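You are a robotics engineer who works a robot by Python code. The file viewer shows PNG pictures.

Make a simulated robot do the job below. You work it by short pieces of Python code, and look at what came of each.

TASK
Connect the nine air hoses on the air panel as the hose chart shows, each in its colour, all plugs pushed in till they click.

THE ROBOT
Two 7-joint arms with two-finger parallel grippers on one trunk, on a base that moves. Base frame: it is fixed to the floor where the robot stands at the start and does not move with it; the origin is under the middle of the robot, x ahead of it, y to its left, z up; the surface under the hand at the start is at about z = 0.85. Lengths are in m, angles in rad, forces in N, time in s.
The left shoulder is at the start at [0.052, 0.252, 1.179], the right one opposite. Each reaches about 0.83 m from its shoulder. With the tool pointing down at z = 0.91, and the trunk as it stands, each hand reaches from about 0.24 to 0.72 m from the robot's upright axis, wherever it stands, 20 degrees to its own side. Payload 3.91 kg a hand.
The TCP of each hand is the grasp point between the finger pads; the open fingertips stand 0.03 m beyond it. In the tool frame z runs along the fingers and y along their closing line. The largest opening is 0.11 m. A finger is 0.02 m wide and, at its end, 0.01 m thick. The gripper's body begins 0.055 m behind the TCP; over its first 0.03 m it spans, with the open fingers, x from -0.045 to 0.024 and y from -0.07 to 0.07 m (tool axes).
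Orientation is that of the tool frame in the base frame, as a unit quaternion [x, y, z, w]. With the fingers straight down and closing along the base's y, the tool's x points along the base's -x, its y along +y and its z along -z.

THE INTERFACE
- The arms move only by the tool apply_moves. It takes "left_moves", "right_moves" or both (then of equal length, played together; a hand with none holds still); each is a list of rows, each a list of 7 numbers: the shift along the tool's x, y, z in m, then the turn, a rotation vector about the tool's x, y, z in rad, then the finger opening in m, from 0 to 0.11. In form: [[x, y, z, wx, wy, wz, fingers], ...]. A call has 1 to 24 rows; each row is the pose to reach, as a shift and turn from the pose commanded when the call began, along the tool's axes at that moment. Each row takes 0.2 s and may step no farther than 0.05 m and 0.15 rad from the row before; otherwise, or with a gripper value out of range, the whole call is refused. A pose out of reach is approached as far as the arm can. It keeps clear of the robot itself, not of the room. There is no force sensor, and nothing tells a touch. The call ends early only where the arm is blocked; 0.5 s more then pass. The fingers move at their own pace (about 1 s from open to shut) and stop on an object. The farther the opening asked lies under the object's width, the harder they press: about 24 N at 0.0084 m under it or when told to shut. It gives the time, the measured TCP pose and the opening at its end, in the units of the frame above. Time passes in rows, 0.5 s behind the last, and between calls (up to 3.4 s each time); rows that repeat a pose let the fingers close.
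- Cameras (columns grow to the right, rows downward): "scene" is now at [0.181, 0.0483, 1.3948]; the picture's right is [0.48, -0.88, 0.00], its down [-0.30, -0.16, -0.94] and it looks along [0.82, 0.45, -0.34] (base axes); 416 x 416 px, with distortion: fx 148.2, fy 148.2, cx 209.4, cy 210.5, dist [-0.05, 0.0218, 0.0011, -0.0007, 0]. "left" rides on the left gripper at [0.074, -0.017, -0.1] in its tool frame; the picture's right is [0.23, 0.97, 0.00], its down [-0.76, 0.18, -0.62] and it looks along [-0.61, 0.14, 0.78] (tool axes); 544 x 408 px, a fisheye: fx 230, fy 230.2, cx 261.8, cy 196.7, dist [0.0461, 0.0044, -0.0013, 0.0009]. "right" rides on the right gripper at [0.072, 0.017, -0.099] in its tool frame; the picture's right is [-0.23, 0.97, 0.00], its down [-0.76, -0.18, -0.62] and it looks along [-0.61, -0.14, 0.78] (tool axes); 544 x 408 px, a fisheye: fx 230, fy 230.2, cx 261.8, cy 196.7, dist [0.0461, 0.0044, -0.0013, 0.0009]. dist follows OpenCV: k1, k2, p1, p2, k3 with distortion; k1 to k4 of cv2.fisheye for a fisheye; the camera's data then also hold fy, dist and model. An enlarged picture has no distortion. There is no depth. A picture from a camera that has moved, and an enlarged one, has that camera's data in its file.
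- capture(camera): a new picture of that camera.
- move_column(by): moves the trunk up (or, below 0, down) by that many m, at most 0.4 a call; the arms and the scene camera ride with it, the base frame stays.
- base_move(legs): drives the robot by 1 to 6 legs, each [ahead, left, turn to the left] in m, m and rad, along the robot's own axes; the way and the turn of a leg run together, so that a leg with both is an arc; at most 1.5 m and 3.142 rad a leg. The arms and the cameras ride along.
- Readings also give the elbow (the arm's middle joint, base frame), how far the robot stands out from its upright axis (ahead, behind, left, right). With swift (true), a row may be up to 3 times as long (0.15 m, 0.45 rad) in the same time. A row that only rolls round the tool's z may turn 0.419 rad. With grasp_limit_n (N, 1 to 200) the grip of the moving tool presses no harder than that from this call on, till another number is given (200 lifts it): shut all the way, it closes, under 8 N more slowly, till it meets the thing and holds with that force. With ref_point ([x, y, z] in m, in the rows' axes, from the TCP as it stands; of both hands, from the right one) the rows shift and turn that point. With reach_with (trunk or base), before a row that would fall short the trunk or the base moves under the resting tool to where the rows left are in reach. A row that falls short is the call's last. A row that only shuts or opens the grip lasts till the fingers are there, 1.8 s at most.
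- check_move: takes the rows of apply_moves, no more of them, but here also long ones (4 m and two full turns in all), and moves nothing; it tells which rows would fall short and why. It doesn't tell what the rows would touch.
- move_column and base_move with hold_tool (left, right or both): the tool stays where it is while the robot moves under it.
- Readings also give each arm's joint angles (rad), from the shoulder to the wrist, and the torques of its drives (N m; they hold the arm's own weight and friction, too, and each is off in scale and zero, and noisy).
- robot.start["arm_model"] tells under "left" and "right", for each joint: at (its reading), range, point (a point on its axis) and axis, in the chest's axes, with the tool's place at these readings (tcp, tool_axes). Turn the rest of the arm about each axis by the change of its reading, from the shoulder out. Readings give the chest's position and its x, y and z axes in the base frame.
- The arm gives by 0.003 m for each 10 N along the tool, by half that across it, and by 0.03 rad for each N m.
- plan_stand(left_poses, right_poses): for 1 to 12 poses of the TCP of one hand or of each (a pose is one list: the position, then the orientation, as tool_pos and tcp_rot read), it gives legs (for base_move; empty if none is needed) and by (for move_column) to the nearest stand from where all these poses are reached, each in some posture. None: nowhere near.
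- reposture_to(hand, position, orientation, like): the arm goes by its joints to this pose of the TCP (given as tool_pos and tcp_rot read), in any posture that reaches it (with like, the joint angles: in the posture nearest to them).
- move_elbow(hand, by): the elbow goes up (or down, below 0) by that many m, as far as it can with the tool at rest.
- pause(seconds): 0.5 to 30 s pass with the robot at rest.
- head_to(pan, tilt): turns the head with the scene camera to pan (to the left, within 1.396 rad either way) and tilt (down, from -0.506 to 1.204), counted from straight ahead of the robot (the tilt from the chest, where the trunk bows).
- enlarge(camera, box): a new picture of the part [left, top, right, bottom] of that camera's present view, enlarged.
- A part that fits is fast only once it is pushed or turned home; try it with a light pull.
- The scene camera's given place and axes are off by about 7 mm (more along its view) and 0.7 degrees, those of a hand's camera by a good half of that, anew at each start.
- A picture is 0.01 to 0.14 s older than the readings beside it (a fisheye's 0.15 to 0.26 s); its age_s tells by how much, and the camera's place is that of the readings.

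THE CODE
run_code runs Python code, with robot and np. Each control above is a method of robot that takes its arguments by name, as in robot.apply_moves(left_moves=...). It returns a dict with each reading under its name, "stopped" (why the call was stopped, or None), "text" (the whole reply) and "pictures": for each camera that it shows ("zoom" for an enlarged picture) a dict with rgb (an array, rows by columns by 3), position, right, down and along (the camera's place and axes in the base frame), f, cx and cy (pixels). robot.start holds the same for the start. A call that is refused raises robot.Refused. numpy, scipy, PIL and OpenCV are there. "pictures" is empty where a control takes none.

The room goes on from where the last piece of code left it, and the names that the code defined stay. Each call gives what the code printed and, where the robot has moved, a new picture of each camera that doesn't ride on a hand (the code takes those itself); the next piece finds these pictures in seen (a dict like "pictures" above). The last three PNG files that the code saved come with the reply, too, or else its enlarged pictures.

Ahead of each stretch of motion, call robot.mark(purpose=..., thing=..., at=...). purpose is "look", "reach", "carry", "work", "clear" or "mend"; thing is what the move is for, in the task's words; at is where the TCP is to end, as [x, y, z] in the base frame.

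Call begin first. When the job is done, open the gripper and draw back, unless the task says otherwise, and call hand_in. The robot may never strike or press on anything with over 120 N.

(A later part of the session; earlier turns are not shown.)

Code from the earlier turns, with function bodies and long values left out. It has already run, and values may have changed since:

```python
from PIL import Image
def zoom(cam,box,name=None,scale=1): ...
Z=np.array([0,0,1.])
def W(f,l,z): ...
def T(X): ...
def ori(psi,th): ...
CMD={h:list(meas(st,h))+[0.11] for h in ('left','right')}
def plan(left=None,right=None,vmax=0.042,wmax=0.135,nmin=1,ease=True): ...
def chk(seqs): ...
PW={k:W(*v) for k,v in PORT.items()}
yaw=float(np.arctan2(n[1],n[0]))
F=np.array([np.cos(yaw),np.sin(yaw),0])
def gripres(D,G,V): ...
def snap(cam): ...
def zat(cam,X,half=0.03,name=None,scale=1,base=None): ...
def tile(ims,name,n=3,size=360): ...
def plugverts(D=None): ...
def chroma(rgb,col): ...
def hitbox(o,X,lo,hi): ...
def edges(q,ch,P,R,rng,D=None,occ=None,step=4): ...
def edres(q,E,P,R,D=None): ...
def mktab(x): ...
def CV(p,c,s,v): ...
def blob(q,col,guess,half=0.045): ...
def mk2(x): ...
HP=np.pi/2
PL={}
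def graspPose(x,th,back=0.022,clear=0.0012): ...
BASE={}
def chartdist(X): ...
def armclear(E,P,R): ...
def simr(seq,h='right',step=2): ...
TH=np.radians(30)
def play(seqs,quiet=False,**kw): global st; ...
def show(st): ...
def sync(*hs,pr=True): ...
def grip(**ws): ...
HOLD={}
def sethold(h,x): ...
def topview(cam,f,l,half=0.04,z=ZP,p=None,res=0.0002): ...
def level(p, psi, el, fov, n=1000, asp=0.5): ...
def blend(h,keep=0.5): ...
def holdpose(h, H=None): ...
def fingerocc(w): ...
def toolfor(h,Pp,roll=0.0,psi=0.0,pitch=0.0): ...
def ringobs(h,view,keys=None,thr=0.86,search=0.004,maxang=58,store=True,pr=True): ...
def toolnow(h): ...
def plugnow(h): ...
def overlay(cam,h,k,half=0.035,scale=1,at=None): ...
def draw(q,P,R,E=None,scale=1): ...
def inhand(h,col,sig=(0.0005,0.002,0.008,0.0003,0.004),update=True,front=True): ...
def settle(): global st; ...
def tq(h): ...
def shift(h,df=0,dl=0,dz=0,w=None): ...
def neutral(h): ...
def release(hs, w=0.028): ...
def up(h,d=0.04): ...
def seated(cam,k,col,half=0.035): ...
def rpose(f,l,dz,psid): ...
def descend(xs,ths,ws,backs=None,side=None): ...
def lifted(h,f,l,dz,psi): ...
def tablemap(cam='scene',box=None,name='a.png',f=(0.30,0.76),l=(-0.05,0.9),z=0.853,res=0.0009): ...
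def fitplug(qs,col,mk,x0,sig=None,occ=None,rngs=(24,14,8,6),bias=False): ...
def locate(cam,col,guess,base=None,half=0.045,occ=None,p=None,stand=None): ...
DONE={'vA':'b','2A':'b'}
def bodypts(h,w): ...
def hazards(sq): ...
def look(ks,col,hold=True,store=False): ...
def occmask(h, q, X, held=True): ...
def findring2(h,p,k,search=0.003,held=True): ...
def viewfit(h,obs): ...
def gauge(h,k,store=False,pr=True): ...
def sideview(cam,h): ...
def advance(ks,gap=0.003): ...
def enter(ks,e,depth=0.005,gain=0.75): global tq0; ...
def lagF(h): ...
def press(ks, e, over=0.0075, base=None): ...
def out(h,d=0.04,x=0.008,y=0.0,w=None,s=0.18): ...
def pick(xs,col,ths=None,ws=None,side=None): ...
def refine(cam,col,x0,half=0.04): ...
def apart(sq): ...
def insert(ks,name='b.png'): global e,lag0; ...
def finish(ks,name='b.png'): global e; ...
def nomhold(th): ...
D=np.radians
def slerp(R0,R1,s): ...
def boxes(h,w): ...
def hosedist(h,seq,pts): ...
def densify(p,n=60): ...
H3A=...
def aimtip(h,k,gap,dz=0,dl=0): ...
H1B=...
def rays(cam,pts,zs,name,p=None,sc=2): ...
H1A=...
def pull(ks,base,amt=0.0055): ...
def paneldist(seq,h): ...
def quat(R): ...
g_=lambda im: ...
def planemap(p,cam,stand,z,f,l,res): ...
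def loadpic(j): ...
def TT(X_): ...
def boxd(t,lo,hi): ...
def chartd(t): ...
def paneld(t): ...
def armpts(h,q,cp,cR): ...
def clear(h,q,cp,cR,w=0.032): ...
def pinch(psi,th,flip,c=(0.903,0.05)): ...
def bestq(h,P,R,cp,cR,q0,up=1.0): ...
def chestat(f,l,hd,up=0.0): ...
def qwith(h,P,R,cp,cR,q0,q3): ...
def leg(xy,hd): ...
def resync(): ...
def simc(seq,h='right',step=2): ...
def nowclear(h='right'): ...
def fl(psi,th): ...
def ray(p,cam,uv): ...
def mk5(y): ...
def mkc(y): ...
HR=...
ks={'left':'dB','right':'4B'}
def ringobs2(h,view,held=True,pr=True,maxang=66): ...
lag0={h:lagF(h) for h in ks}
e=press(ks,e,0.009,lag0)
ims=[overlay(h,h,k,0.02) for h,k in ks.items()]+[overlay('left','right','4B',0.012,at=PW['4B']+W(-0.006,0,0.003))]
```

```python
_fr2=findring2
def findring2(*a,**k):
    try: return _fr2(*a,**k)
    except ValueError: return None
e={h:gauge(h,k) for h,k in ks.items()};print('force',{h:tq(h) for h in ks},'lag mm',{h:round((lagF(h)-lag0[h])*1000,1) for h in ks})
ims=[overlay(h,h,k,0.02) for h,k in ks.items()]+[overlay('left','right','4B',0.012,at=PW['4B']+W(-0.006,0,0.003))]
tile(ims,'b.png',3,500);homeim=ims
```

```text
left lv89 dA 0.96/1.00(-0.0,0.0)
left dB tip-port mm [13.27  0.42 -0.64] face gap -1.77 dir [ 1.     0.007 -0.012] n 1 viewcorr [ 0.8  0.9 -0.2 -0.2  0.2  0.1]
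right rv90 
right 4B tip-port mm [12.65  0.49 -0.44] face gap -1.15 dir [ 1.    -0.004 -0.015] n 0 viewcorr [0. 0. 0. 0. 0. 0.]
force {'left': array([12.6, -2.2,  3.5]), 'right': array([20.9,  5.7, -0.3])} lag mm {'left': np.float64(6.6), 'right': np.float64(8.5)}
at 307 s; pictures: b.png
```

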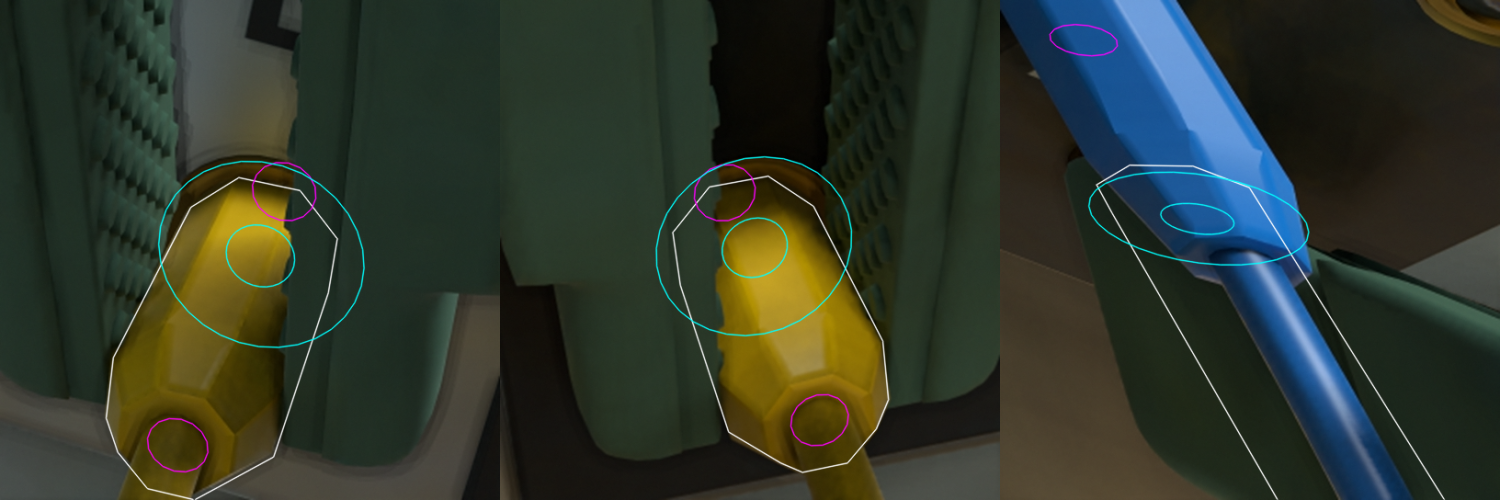

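```python
home=dict(e);e=pull(ks,lag0,0.006)
tile(homeim[:2]+[overlay(h,h,k,0.02) for h,k in ks.items()],'b.png',2,544);print({h:round((home[h][0]-e[h][0])*1000,2) for h in ks})
```

```text
left dB tip-port mm [11.91 -0.21 -0.08] face gap -0.41 dir [1.    0.001 0.009] n 2 viewcorr [-0.4  1.9 -0.6  0.2 -0.7  3. ]
right 4B tip-port mm [13.3  -0.5  -1.52] face gap -1.8 dir [ 1.    -0.004  0.011] n 0 viewcorr [0. 0. 0. 0. 0. 0.]
force {'left': array([-9.9, -1.1, -0.1]), 'right': array([-11.2,  -1.2,   2. ])} lag mm {'left': np.float64(-3.9), 'right': np.float64(-6.0)}
{'left': np.float64(1.36), 'right': np.float64(-0.65)}
at 308 s; pictures: scene, b.png
```

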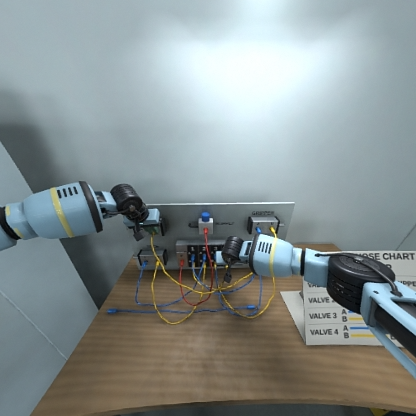

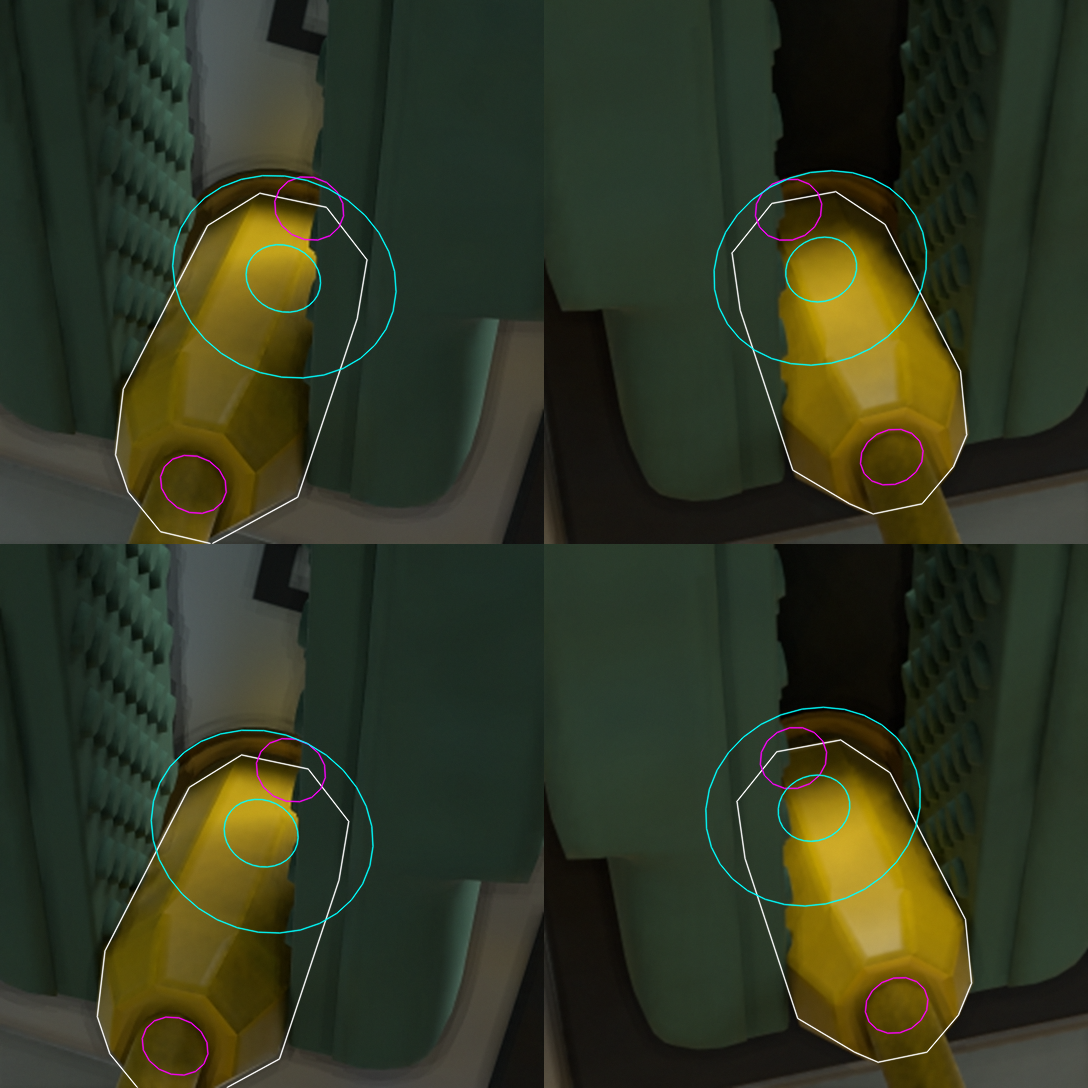

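```python
DONE['4B']='y';DONE['dB']='y'
robot.mark(purpose='clear',thing='yellow hose plugs in VALVE 4 B and DOOR B',at=up('right').tolist())
release(['left','right'],0.024)
xl,im=refine('scene','b',PL['B2','left']);P,R=graspPose(xl,TH);Rw=ori(yaw-HP,TH)
a={'left':out('left',d=0.045,s=0.2)+[(W(0.555,0.745,1.13),slerp(CMD['left'][1],R,0.55),0.024,0.55),(P+W(-0.01,0,0.10),slerp(CMD['left'][1],R,0.97),0.024,0.84),(P+Z*0.045,R,0.024,1)],
   'right':out('right',d=0.05,x=0.0,s=0.2)+[(W(0.585,0.342,1.07),slerp(CMD['right'][1],Rw,0.05),0.024,0.42),(W(0.46,0.28,1.08),slerp(CMD['right'][1],Rw,0.45),0.024,0.7),(W(0.385,0.135,1.01),slerp(CMD['right'][1],Rw,0.9),0.024,1)]}
sq=plan(**a);chk(sq);hazards(sq);apart(sq);simc(sq['right'],step=4);simr(sq['left'],'left',4)
H4B=densify([W(0.68,0.342,0.933),W(0.62,0.345,0.93),W(0.56,0.38,0.945),W(0.53,0.44,0.945),W(0.54,0.53,0.97),W(0.58,0.61,1.04),W(0.63,0.645,1.105),W(0.68,0.648,1.122)])
for nm,H_ in (('1A',H1A),('1B',H1B),('red',HR),('4B',H4B)): print(nm,min(hosedist('right',sq['right'][3:],H_)),min(hosedist('left',sq['left'][3:],H_)))
tablemap()
```

```text
scene refined [0.5417 0.8258 1.5671] from [0.5414 0.8254 1.5663] n 83 med 0.1
23 rows: every row is in reach
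left maxF 0.702@0 minz 0.896@22 plug 0.004@0 dB chart 0.495@0 rows 23
right maxF 0.704@0 minz 0.928@0 plug 0.003@0 4B chart 0.085@22 rows 23
hands apart 0.2 wrists 0.326
hose chord max 0.681
0 [0.68  0.345 0.959] [ 1.56  0.27 -1.68  1.24 -2.16  1.1  -2.02] 0.0 [0.39  0.115 1.189] {'chart': 87, 'panel': 4, 'wall': 236, 'table': 78}
4 [0.663 0.345 0.99 ] [ 1.6   0.32 -1.67  1.38 -2.15  1.18 -1.97] 0.0 [0.389 0.099 1.206] {'chart': 95, 'panel': 22, 'wall': 254, 'table': 109}
8 [0.606 0.344 1.06 ] [ 1.71  0.41 -1.62  1.68 -2.1   1.39 -1.78] 0.0 [0.383 0.07  1.243] {'chart': 133, 'panel': 77, 'wall': 309, 'table': 179}
12 [0.509 0.315 1.078] [ 1.74  0.47 -1.6   2.01 -2.07  1.73 -1.22] 0.0 [0.375 0.051 1.252] {'chart': 165, 'panel': 167, 'wall': 399, 'table': 197}
16 [0.435 0.248 1.073] [ 1.7   0.6  -1.58  2.23 -1.94  1.98 -0.7 ] 0.0 [0.357 0.015 1.24 ] {'chart': 134, 'panel': 229, 'wall': 461, 'table': 192}
20 [0.395 0.169 1.03 ] [ 1.62  0.81 -1.66  2.32 -1.94  1.99 -0.41] 0.0 [ 0.312 -0.043  1.221] {'chart': 80, 'panel': 259, 'wall': 491, 'table': 149}
22 [0.385 0.135 1.01 ] [ 1.58  0.91 -1.68  2.31 -1.98  1.96 -0.36] 0.0 [ 0.287 -0.066  1.213] {'chart': 68, 'panel': 267, 'wall': 499, 'table': 129}
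[0.678 0.649 1.151] [ 1.99  0.69 -1.77  1.53 -1.73  1.15 -2.2 ] 0.0 [0.356 0.872 1.315] 
[0.657 0.651 1.177] [ 2.05  0.74 -1.75  1.61 -1.71  1.2  -2.17] 0.0 [0.344 0.883 1.328] 
[0.603 0.687 1.168] [ 2.11  0.81 -1.81  1.83 -1.82  1.41 -1.66] 0.0 [0.325 0.904 1.336] 
[0.551 0.752 1.12 ] [ 2.1   0.9  -1.92  1.95 -1.86  1.6  -1.15] 0.0 [0.308 0.926 1.323] 
[0.533 0.794 1.009] [ 1.89  0.88 -2.02  1.83 -1.92  1.6  -0.73] 0.0 [0.323 0.921 1.276] 
[0.536 0.798 0.944] [ 1.76  0.8  -2.04  1.68 -1.92  1.54 -0.6 ] 0.0 [0.341 0.902 1.244] 
[0.542 0.797 0.927] [ 1.72  0.77 -2.04  1.62 -1.93  1.51 -0.6 ] 0.0 [0.346 0.894 1.235] 
1A (39, 5) (153, 5)
1B (55, 0) (162, 5)
red (18, 0) (109, 5)
4B (17, 4) (18, 3)
at 309 s; pictures: scene, a.png
```

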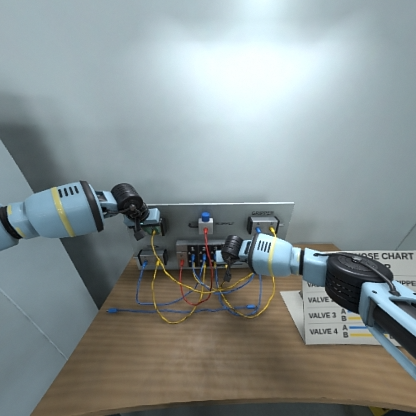

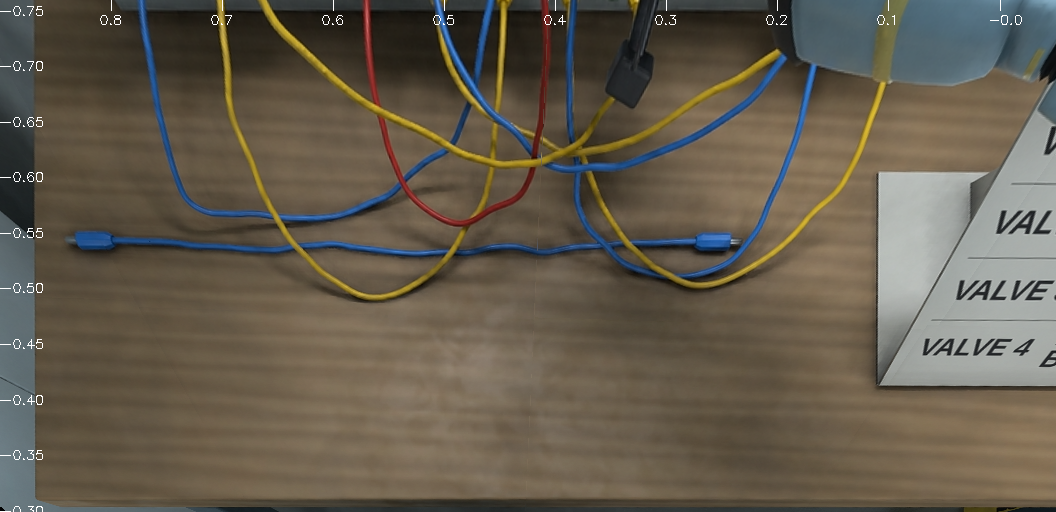

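```python
robot.mark(purpose='reach',thing='left plug of the last blue hose',at=(P+Z*0.045).tolist())
play(sq);settle();sync()
X={};X['left'],im=refine('left','b',xl)
tile([im,BASE['left']['rgb'][::-1,::-1][:,68:476]],'a.png',2,544)
p=snap('scene');zoom('scene',[95,180,325,350],'c.png',2)
```

```text
t 314.5 stopped: None
left tcp [0.541  0.7984 0.9276] w 0.0239 elbow [0.347 0.897 1.236] q [ 1.73  0.78 -2.04  1.64 -1.94  1.52 -0.6 ] 
right tcp [0.3823 0.1325 1.0113] w 0.0238 elbow [ 0.306 -0.055  1.284] q [ 1.94  0.85 -2.08  2.33 -1.87  1.73 -0.27] {'elbow': np.float64(0.309), 'fore': np.float64(0.229), 'hand': np.float64(0.143)}
left cam-tcp [0.5403 0.7966 0.9286] vs aim mm [-1.3 -0.8  1.4] mrad [ 4.5  2.2 -4.8] | vs true [-1.3 -0.8  1.4] [ 4.5  2.2 -4.8]
right cam-tcp [0.3833 0.1307 1.0111] vs aim mm [-1.7 -4.3  1.1] mrad [ 0.4 -2.6 -0.2] | vs true [-1.7 -4.3  1.1] [ 0.4 -2.6 -0.2]
left refined [0.541  0.8251 1.5724] from [0.5417 0.8258 1.5671] n 108 med 0.16
at 315 s; pictures: scene, a.png, c.png
```

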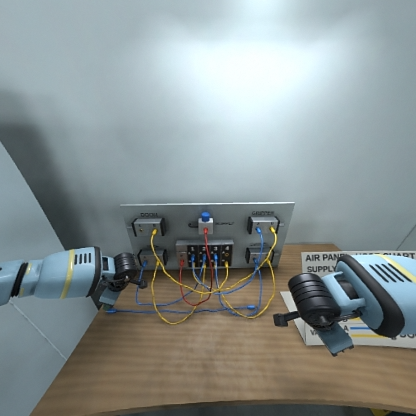

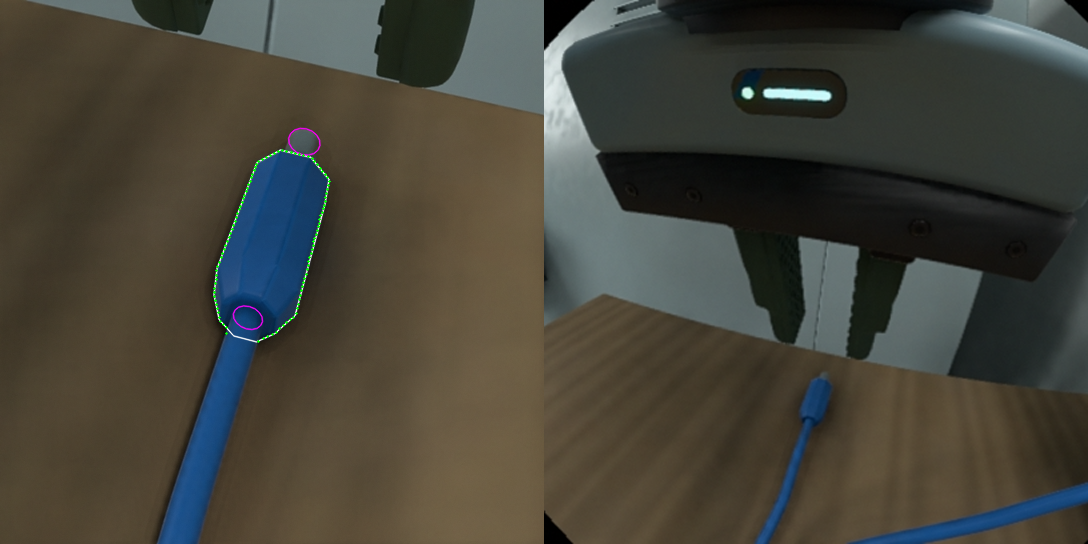

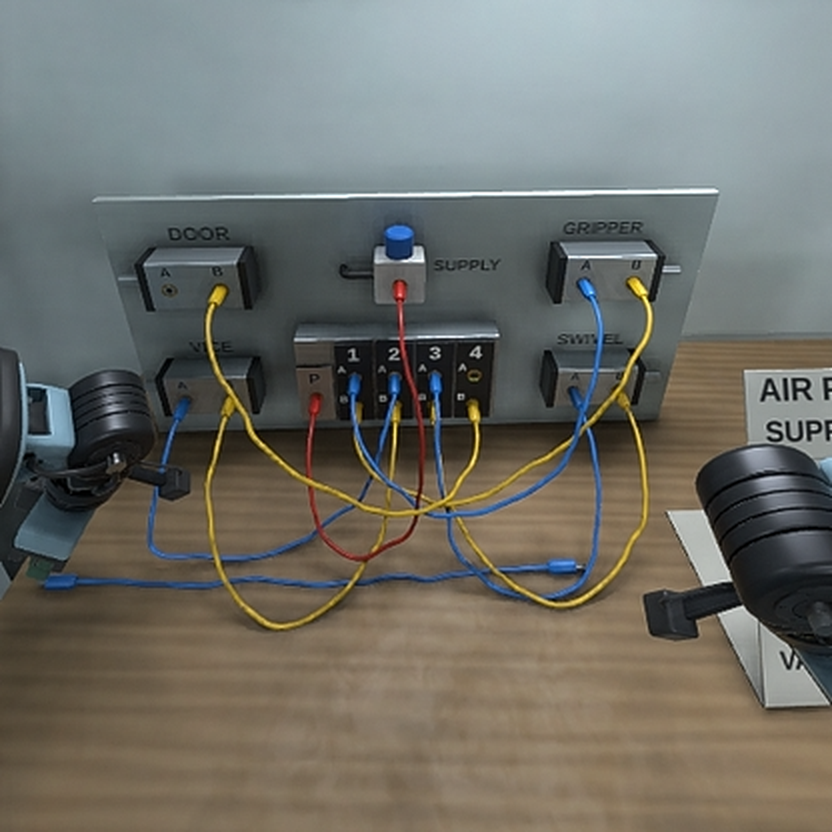

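```python
zoom('scene',[170,275,240,345],'b.png',2)
robot.mark(purpose='reach',thing='left plug of the last blue hose',at=graspPose(X['left'],TH)[0].tolist())
ims=pick(X,'b');tile(ims+[BASE['left']['rgb'][::-1,::-1][:,68:476]],'a.png',2,544)
```

```text
left cam-tcp [0.5417 0.797  0.8799] vs aim mm [ 0.7  0.8 -2.4] mrad [ 2.2  1.7 -1.4] | vs true [-0.   0.4 -1.7] [ 4.4  2.8 -3.8]
left width 0.0121 miss mm [ 0.7  0.8 -2.4]
left hold [-0.0125  0.0343  0.5258]
left hold [-0.0113  0.0351  0.5258  0.0001  0.    ] n 19 med 0.18 tip shift (plug axes, mm) [-0.73  0.07 -1.29]
at 317 s; pictures: scene, b.png, a.png
```

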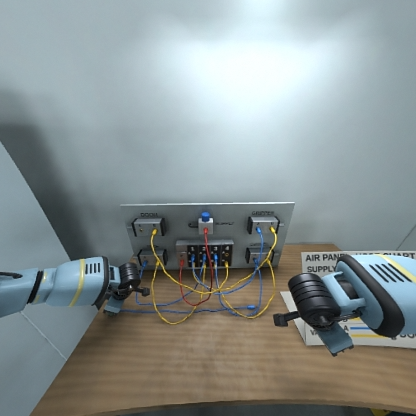

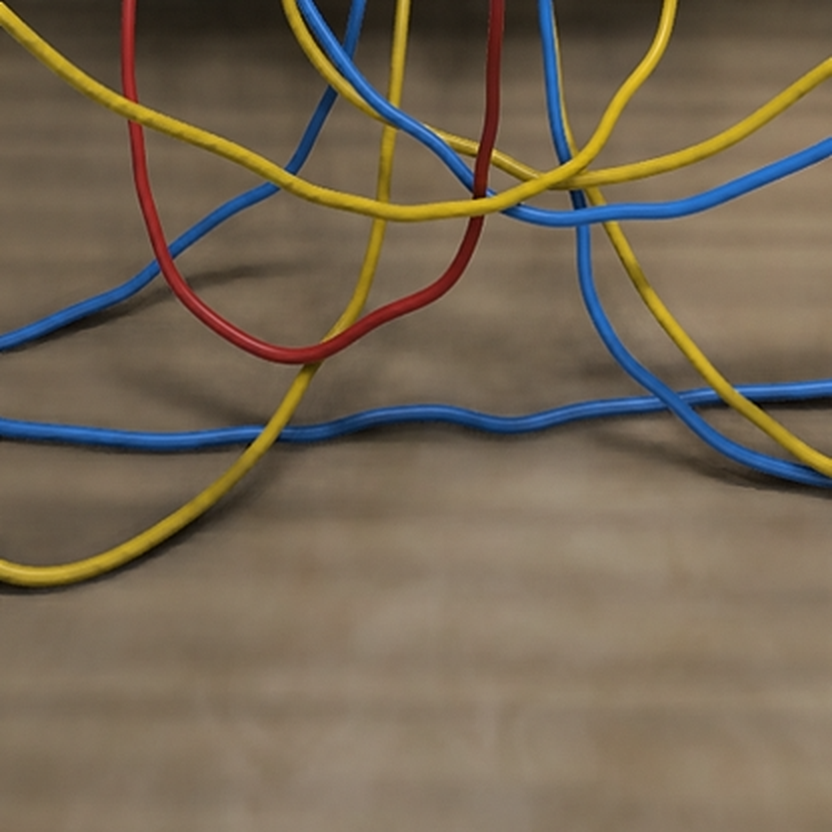

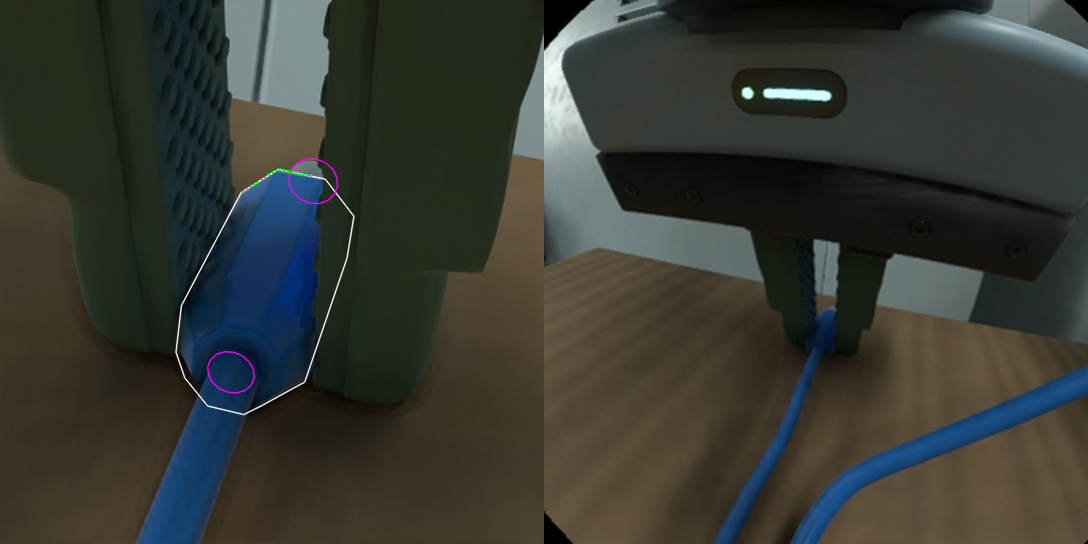

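```python
HOLD['left']=np.array([-0.0119,0.0361,0.5245,0.0001,0]);blend('left',0.3)
o_=lambda psi,th: ori(yaw+D(psi),D(th))
a={'left':[(W(0.525,0.80,0.893),o_(91,30),0,0.1),(W(0.365,0.81,0.90),o_(102,30),0,0.58),(W(0.35,0.825,0.96),o_(104,33),0,0.77),(W(0.35,0.825,1.06),o_(104,40),0,1)]}
sq=plan(**a,vmax=0.03);r=chk(sq);hazards(sq);simr(sq['left'],'left',3)
if 'every row' in r['text']:
    robot.mark(purpose='carry',thing='last blue hose, out from under the other hoses',at=W(0.35,0.825,1.06).tolist())
    play(sq);settle();sync('left');tablemap()
```

```text
17 rows: every row is in reach
left maxF 0.594@0 minz 0.855@0 plug 0.082@0 vA chart 0.559@0 rows 17
[0.536 0.798 0.886] [ 1.64  0.75 -2.05  1.58 -1.98  1.46 -0.56] 0.0 [0.351 0.89  1.211] 
[0.5   0.802 0.895] [ 1.66  0.83 -2.06  1.73 -1.99  1.51 -0.46] 0.0 [0.335 0.91  1.218] 
[0.42  0.807 0.897] [ 1.65  0.97 -2.09  2.01 -2.03  1.58 -0.24] 0.0 [0.301 0.944 1.218] 
[0.361 0.811 0.903] [ 1.64  1.07 -2.11  2.18 -2.06  1.63 -0.09] 0.0 [0.273 0.964 1.217] 
[0.35  0.825 0.976] [ 1.78  1.17 -2.06  2.31 -1.94  1.83 -0.11] 0.0 [0.25  0.98  1.243] 
[0.35  0.825 1.042] [ 1.95  1.16 -2.03  2.36 -1.78  2.   -0.1 ] 0.0 [0.252 0.979 1.27 ] 
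[0.35  0.825 1.06 ] [ 2.08  1.14 -2.12  2.37 -1.71  2.   -0.1 ] 0.0 [0.254 0.976 1.289] 
t 320.9 stopped: None
left tcp [0.3492 0.826  1.0593] w 0.012 elbow [0.248 0.974 1.285] q [ 2.01  1.15 -2.07  2.36 -1.73  2.02 -0.11] 
right tcp [0.3837 0.1302 1.0107] w 0.0238 elbow [ 0.302 -0.053  1.289] q [ 1.93  0.85 -2.08  2.32 -1.87  1.72 -0.28] {'elbow': np.float64(0.315), 'fore': np.float64(0.228), 'hand': np.float64(0.141)}
left cam-tcp [0.3497 0.8247 1.061 ] vs aim mm [-0.3 -0.3  1. ] mrad [2.5 0.3 4.6] | vs true [-0.1 -0.2  0.7] [3.8 1.2 3.5]
at 321 s; pictures: scene, a.png
```

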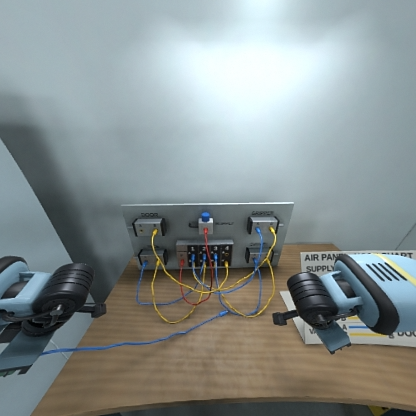

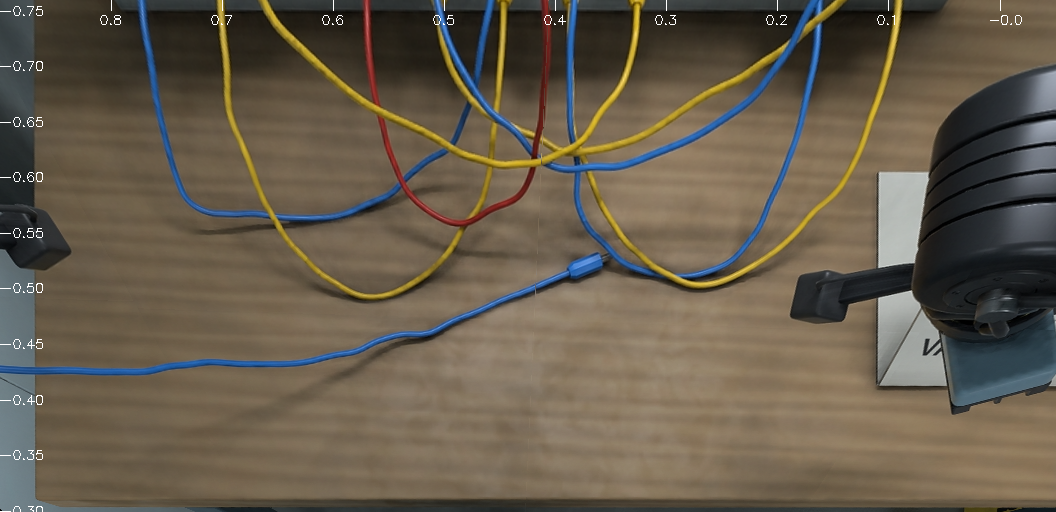

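```python
blend('left',0.3)
for psi,th,end in ((30,45,(0.475,0.39,1.435)),(10,50,(0.485,0.36,1.435))):
    a={'left':[(W(0.375,0.765,1.17),o_(92,40),0,0.24),(W(0.42,0.62,1.32),o_(0.4*psi+38,42),0,0.58),(W(*end),o_(psi,th),0,1)]}
    sq=plan(**a,vmax=0.04);r=chk(sq);simr(sq['left'],'left',4)
```

```text
21 rows: every row is in reach
[0.353 0.819 1.074] [ 2.12  1.11 -2.14  2.37 -1.68  1.99 -0.11] 0.0 [0.257 0.971 1.303] 
[0.369 0.78  1.148] [ 2.35  0.94 -2.12  2.36 -1.46  2.   -0.19] 0.0 [0.275 0.939 1.367] 
[0.397 0.699 1.25 ] [ 2.55  0.7  -1.95  2.27 -1.32  1.98 -0.52] 0.0 [0.284 0.877 1.444] 
[0.429 0.587 1.343] [ 2.6   0.44 -1.74  2.   -1.34  1.95 -0.93] 0.0 [0.292 0.798 1.491] 
[0.456 0.475 1.404] [ 2.62  0.13 -1.67  1.6  -1.39  1.94 -1.19] 0.0 [0.296 0.699 1.511] 
[0.475 0.39  1.435] [ 2.62 -0.11 -1.65  1.23 -1.45  1.91 -1.41] 0.0 [0.289 0.617 1.507] 
24 rows: every row is in reach
[0.352 0.82  1.072] [ 2.1   1.11 -2.12  2.37 -1.69  2.   -0.11] 0.0 [0.256 0.972 1.3  ] 
[0.366 0.788 1.134] [ 2.32  0.98 -2.14  2.37 -1.5   1.99 -0.17] 0.0 [0.272 0.946 1.355] 
[0.388 0.728 1.219] [ 2.5   0.78 -2.01  2.33 -1.37  1.98 -0.43] 0.0 [0.281 0.9   1.423] 
[0.416 0.634 1.31 ] [ 2.59  0.6  -1.77  2.19 -1.38  1.92 -0.91] 0.0 [0.283 0.847 1.47 ] 
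[0.445 0.525 1.375] [ 2.61  0.34 -1.66  1.91 -1.45  1.86 -1.19] 0.0 [0.295 0.768 1.5  ] 
[0.471 0.421 1.417] [ 2.6   0.09 -1.61  1.58 -1.54  1.77 -1.44] 0.0 [0.299 0.686 1.509] 
[0.485 0.36  1.435] [ 2.6  -0.06 -1.6   1.37 -1.58  1.7  -1.59] 0.0 [0.296 0.636 1.505]
at 321 s; pictures: scene
```

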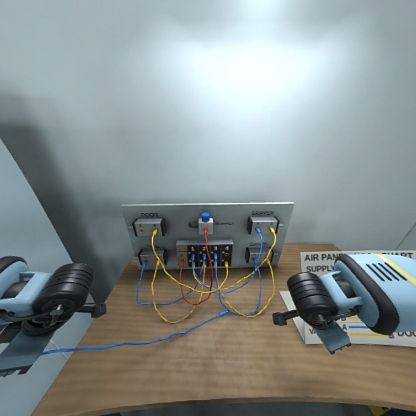

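```python
psi,th,end=30,45,(0.475,0.39,1.44)
a={'left':[(W(0.375,0.765,1.17),o_(92,40),0,0.24),(W(0.42,0.62,1.32),o_(0.4*psi+38,42),0,0.58),(W(*end),o_(psi,th),0,1)]}
sq=plan(**a,vmax=0.038);r=chk(sq)
if 'every row' in r['text']:
    robot.mark(purpose='carry',thing='free end of the last blue hose to the front of the table',at=W(*end).tolist())
    play(sq);settle();sync('left');tablemap()
    p=snap('scene');Image.fromarray(p['rgb']).resize((1040,1040),Image.LANCZOS).save('b.png')
```

```text
22 rows: every row is in reach
t 326.3 stopped: None
left tcp [0.4736 0.3918 1.4421] w 0.0121 elbow [0.282 0.619 1.514] q [ 2.68 -0.12 -1.68  1.22 -1.4   1.89 -1.43] 
right tcp [0.3838 0.1304 1.0111] w 0.0238 elbow [ 0.301 -0.054  1.283] q [ 1.95  0.85 -2.09  2.33 -1.86  1.72 -0.27] {'elbow': np.float64(0.312), 'fore': np.float64(0.228), 'hand': np.float64(0.141)}
left cam-tcp [0.4724 0.3899 1.4413] vs aim mm [-2.6 -0.1  1.3] mrad [4.4 2.5 2.2] | vs true [-2.1 -0.4  1. ] [5.6 2.8 3.2]
at 330 s; pictures: scene, a.png, b.png
```

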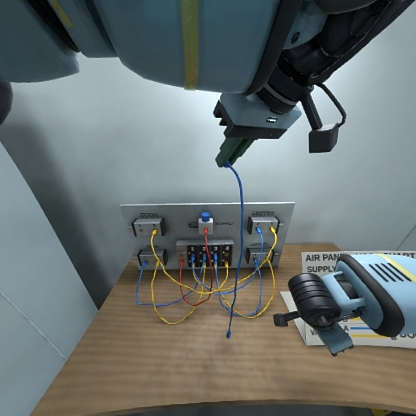

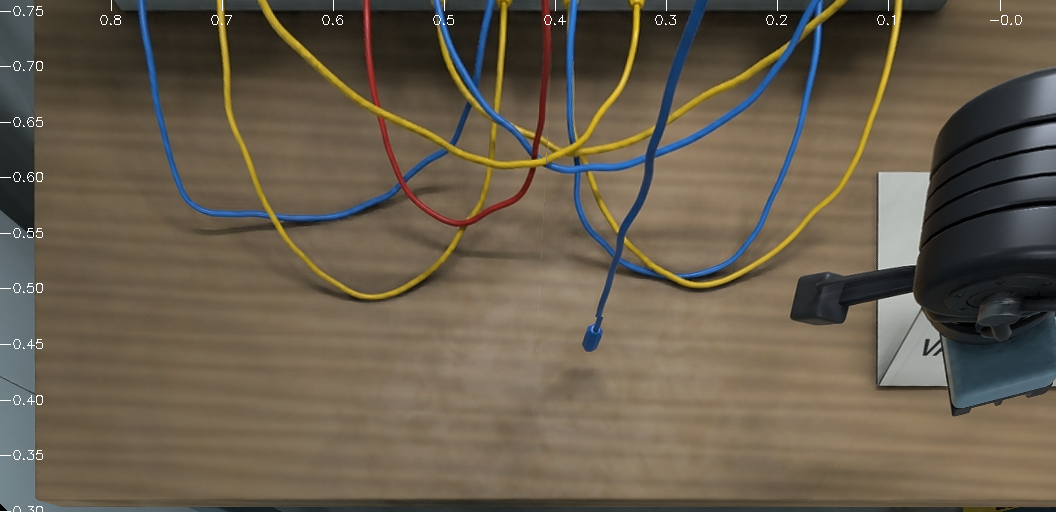

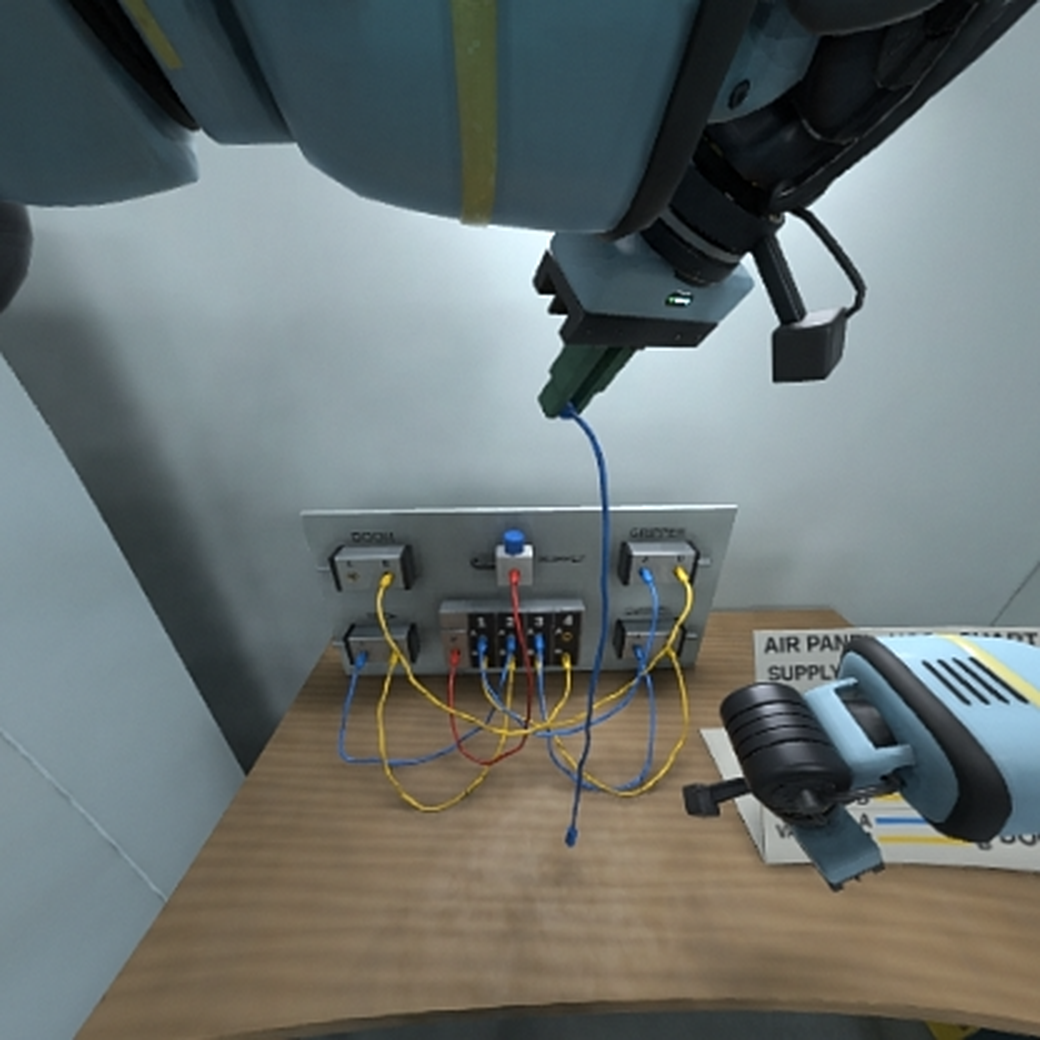

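```python
blend('left',0.3)
a={'left':[(W(0.46,0.36,1.402),o_(30,45),0,0.13),(W(0.44,0.50,1.368),o_(52,43),0,0.36),(W(0.425,0.645,1.275),o_(72,38),0,0.58),(W(0.415,0.755,1.15),o_(84,33),0,0.8),(W(0.415,0.815,1.03),o_(88,30),0,1)]}
sq=plan(**a,vmax=0.038);r=chk(sq);simr(sq['left'],'left',4)
for l_ in (0.33,0.37,0.40):
    P,R=graspPose([0.41,l_,-HP],TH);chk(plan(right=[(P+Z*0.045,R,0.024),(P,R,0.024)]))
```

```text
28 rows: every row is in reach
[0.471 0.38  1.433] [ 2.67 -0.14 -1.68  1.21 -1.41  1.89 -1.41] 0.0 [0.281 0.607 1.509] 
[0.46  0.36  1.401] [ 2.65 -0.18 -1.69  1.26 -1.39  1.87 -1.31] 0.0 [0.284 0.593 1.502] 
[0.446 0.441 1.381] [ 2.66 -0.   -1.74  1.51 -1.29  1.95 -1.04] 0.0 [0.291 0.652 1.511] 
[0.433 0.564 1.335] [ 2.67  0.3  -1.87  1.85 -1.19  1.94 -0.77] 0.0 [0.289 0.752 1.507] 
[0.422 0.675 1.247] [ 2.61  0.6  -2.05  2.13 -1.25  1.86 -0.54] 0.0 [0.287 0.848 1.463] 
[0.415 0.754 1.152] [ 2.51  0.85 -2.24  2.27 -1.47  1.76 -0.44] 0.0 [0.276 0.917 1.401] 
[0.414 0.798 1.074] [ 2.39  0.98 -2.38  2.28 -1.7   1.65 -0.43] 0.0 [0.267 0.947 1.355] 
[0.415 0.815 1.03 ] [ 2.3   1.02 -2.44  2.24 -1.8   1.58 -0.42] 0.0 [0.267 0.955 1.333] 
11 rows: every row is in reach
12 rows: every row is in reach
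13 rows: every row is in reach
at 330 s; pictures: scene
```

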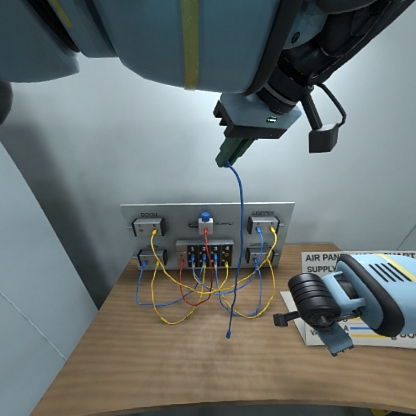

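```python
robot.mark(purpose='carry',thing='free end of the last blue hose onto the table',at=W(0.415,0.815,1.03).tolist())
play(sq);settle();sync('left');tablemap()
```

```text
t 337.0 stopped: None
left tcp [0.4172 0.8167 1.0296] w 0.012 elbow [0.263 0.966 1.302] q [ 2.14  1.08 -2.26  2.23 -1.85  1.67 -0.45] 
right tcp [0.3833 0.1322 1.0115] w 0.0238 elbow [ 0.3   -0.054  1.288] q [ 1.94  0.84 -2.09  2.32 -1.87  1.72 -0.27] {'elbow': np.float64(0.315), 'fore': np.float64(0.229), 'hand': np.float64(0.142)}
left cam-tcp [0.4171 0.8147 1.0297] vs aim mm [ 2.1 -0.3 -0.3] mrad [-3.  -1.  -3.8] | vs true [0.7 0.2 0.7] [-1.3 -0.1 -2.8]
at 338 s; pictures: scene, a.png
```

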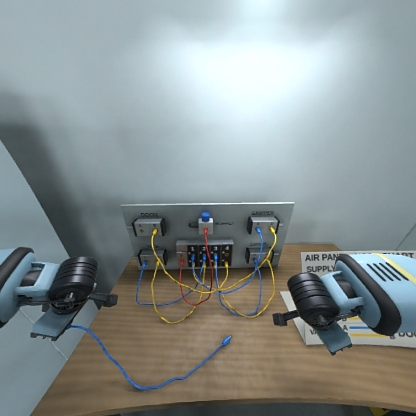

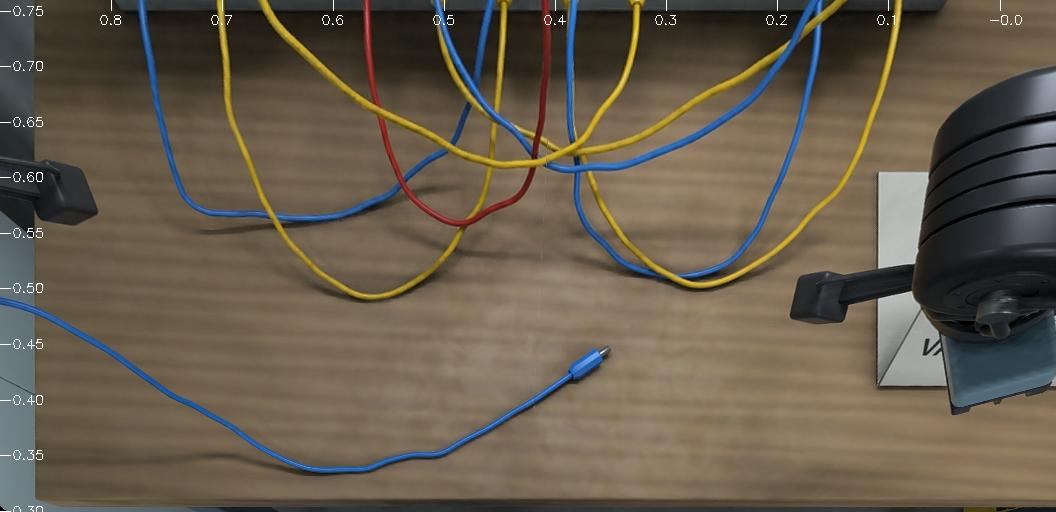

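```python
xr,im=refine('scene','b',[0.441,0.361,D(-55)]);P,R=graspPose(xr,TH);blend('right',0.3)
sq=plan(right=[(P+W(-0.015,-0.06,0.085),slerp(CMD['right'][1],R,0.8),0.024,0.68),(P+Z*0.045,R,0.024,1)]);r=chk({'right':sq['right']+[(P,R,0.024)]});hazards(sq)
for nm,H_ in (('1A',H1A),('red',HR),('4B',H4B)): print(nm,min(hosedist('right',sq['right']+[(P,R,0.024)],H_)))
if 'every row' in r['text']:
    robot.mark(purpose='reach',thing='free plug of the last blue hose',at=(P+Z*0.045).tolist())
    play(sq);settle();sync('right');X={};X['right'],im2=refine('right','b',xr)
    tile([im[::-1,::-1],im2,BASE['right']['rgb'][::-1,::-1][:,68:476]],'a.png',3,500)
```

```text
scene refined [ 0.4387  0.362  -0.9668] from [ 0.441   0.361  -0.9599] n 99 med 0.06
10 rows: every row is in reach
right maxF 0.469@8 minz 0.896@8 plug 0.208@8 3A chart 0.092@0 rows 9
1A (86, 0)
red (46, 0)
4B (63, 0)
t 339.7 stopped: None
left tcp [0.4171 0.8167 1.0299] w 0.012 elbow [0.263 0.968 1.305] q [ 2.15  1.09 -2.26  2.24 -1.85  1.68 -0.45] 
right tcp [0.4237 0.3862 0.9268] w 0.0238 elbow [0.405 0.184 1.221] q [ 1.68  0.05 -2.02  1.82 -1.93  1.65 -0.35] {'elbow': np.float64(0.205), 'fore': np.float64(0.205), 'hand': np.float64(0.307)}
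right cam-tcp [0.4228 0.3836 0.927 ] vs aim mm [ 0.2 -1.7 -0.2] mrad [-0.9  3.8 -0.7] | vs true [-0.3 -3.   0.2] [-0.8  3.  -0.8]
right refined [ 0.438   0.3617 -0.9678] from [ 0.4387  0.362  -0.9668] n 105 med 0.27
at 340 s; pictures: scene, a.png
```

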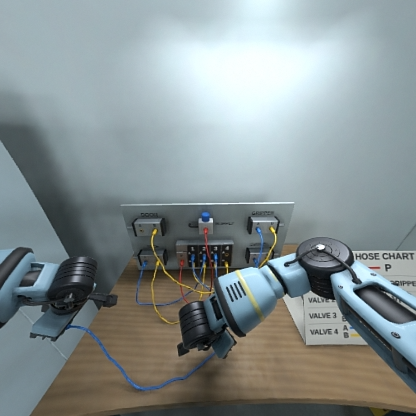

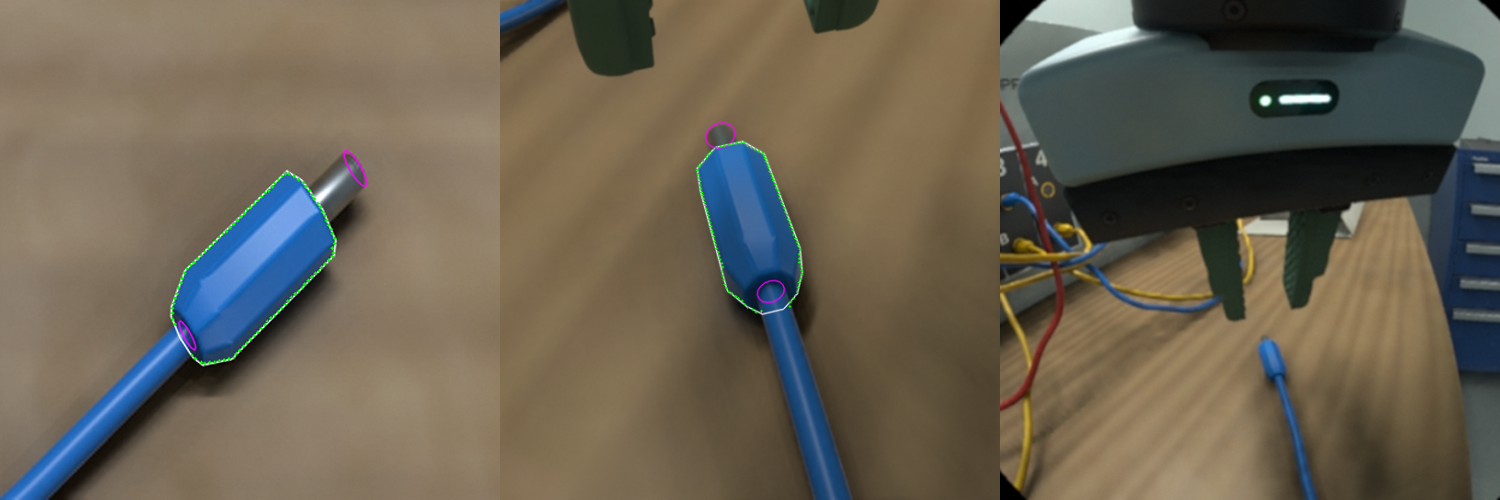

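```python
robot.mark(purpose='reach',thing='free plug of the last blue hose',at=graspPose(X['right'],TH)[0].tolist())
ims=pick(X,'b');sync('left');ims.append(inhand('left','b'));tile(ims,'a.png',2,544)
for h in ('left','right'): blend(h,0.3)
tL=toolfor('left',PW['dA']-F*0.028,D(0));tR=toolfor('right',PW['4A']-F*0.028,D(5))
a={'left':[(W(0.44,0.78,1.10),slerp(CMD['left'][1],tL[1],0.4),0,0.36),(W(0.55,0.725,1.15),slerp(CMD['left'][1],tL[1],0.95),0,0.7),(tL[0],tL[1],0,1)],
   'right':[(CMD['right'][0]+W(-0.003,0.003,0.03),CMD['right'][1],0,0.1),(W(0.45,0.365,1.03),slerp(CMD['right'][1],tR[1],0.6),0,0.42),(W(0.55,0.34,1.08),slerp(CMD['right'][1],tR[1],0.98),0,0.7),(tR[0]+W(-0.02,0.0,0.035),tR[1],0,0.9),(tR[0],tR[1],0,1)]}
sq=plan(**a,vmax=0.036);chk(sq);hazards(sq);apart(sq);simc(sq['right'],step=5);simr(sq['left'],'left',5)
for nm,H_ in (('1A',H1A),('red',HR),('4B',H4B),('3A',H3A)): print(nm,min(hosedist('right',sq['right'],H_)),min(hosedist('left',sq['left'],H_)))
```

```text
right cam-tcp [0.422  0.3832 0.8827] vs aim mm [ 0.4 -2.2  0.4] mrad [-2.9 -3.   0.4] | vs true [ 0.2 -3.7  0.5] [-3.3 -1.5 -0. ]
right width 0.0122 miss mm [ 0.4 -2.2  0.4]
right hold [-0.01    0.0361  0.5277]
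right hold [-0.0104  0.0358  0.5276 -0.      0.    ] n 19 med 0.04 tip shift (plug axes, mm) [ 0.23 -0.04  0.46]
left cam-tcp [0.4171 0.8147 1.0297] vs aim mm [0. 0. 0.] mrad [ 0.   0.  -0.1] | vs true [0.7 0.2 0.7] [-1.3 -0.1 -2.9]
left hold [-0.012   0.0361  0.5246  0.      0.    ] n 18 med 0.15 tip shift (plug axes, mm) [ 0.02 -0.07  0.06]
24 rows: every row is in reach
left maxF 0.677@23 minz 1.004@0 plug 0.033@23 dB chart 0.547@23 rows 24
right maxF 0.679@23 minz 0.858@0 plug 0.026@23 3A chart 0.168@16 rows 24
hands apart 0.167 wrists 0.286
hose chord max 0.446
0 [0.421 0.387 0.889] [ 1.62  0.03 -2.07  1.77 -2.    1.6  -0.33] 0.0 [0.399 0.194 1.197] {'chart': 134, 'panel': 242, 'wall': 473, 'table': 8}
5 [0.423 0.385 0.951] [ 1.75  0.09 -2.01  1.95 -1.98  1.61 -0.45] 0.0 [0.404 0.173 1.244] {'chart': 147, 'panel': 247, 'wall': 468, 'table': 70}
10 [0.455 0.363 1.037] [ 1.97  0.32 -1.96  2.14 -2.02  1.44 -0.9 ] 0.0 [0.387 0.1   1.315] {'chart': 199, 'panel': 224, 'wall': 456, 'table': 155}
15 [0.552 0.34  1.08 ] [ 2.03  0.49 -1.94  1.94 -1.96  1.14 -1.54] 0.0 [0.363 0.046 1.329] {'chart': 170, 'panel': 132, 'wall': 364, 'table': 198}
20 [0.639 0.34  1.04 ] [ 1.9   0.39 -1.95  1.57 -1.93  0.99 -1.79] 0.0 [0.383 0.077 1.294] {'chart': 132, 'panel': 46, 'wall': 278, 'table': 157}
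23 [0.655 0.34  1.009] [ 1.84  0.35 -1.97  1.47 -1.95  0.94 -1.82] 0.0 [0.389 0.089 1.273] {'chart': 112, 'panel': 29, 'wall': 261, 'table': 126}
[0.417 0.813 1.035] [ 2.16  1.08 -2.25  2.25 -1.85  1.68 -0.48] 0.0 [0.261 0.967 1.307] 
[0.425 0.797 1.072] [ 2.26  1.1  -2.22  2.34 -1.89  1.67 -0.74] 0.0 [0.25  0.971 1.321] 
[0.458 0.766 1.116] [ 2.35  1.11 -2.15  2.35 -1.9   1.55 -1.21] 0.0 [0.241 0.972 1.335] 
[0.551 0.725 1.15 ] [ 2.32  1.03 -2.07  2.07 -1.8   1.21 -1.96] 0.0 [0.263 0.956 1.346] 
[0.623 0.712 1.149] [ 2.23  0.87 -2.05  1.78 -1.73  1.11 -2.13] 0.0 [0.305 0.92  1.35 ] 
[0.653 0.708 1.147] [ 2.18  0.8  -2.03  1.65 -1.69  1.07 -2.22] 0.0 [0.322 0.903 1.348] 
1A (36, 0) (234, 4)
red (28, 0) (216, 4)
4B (43, 4) (41, 2)
3A (32, 1) (325, 4)
at 343 s; pictures: scene, a.png
```

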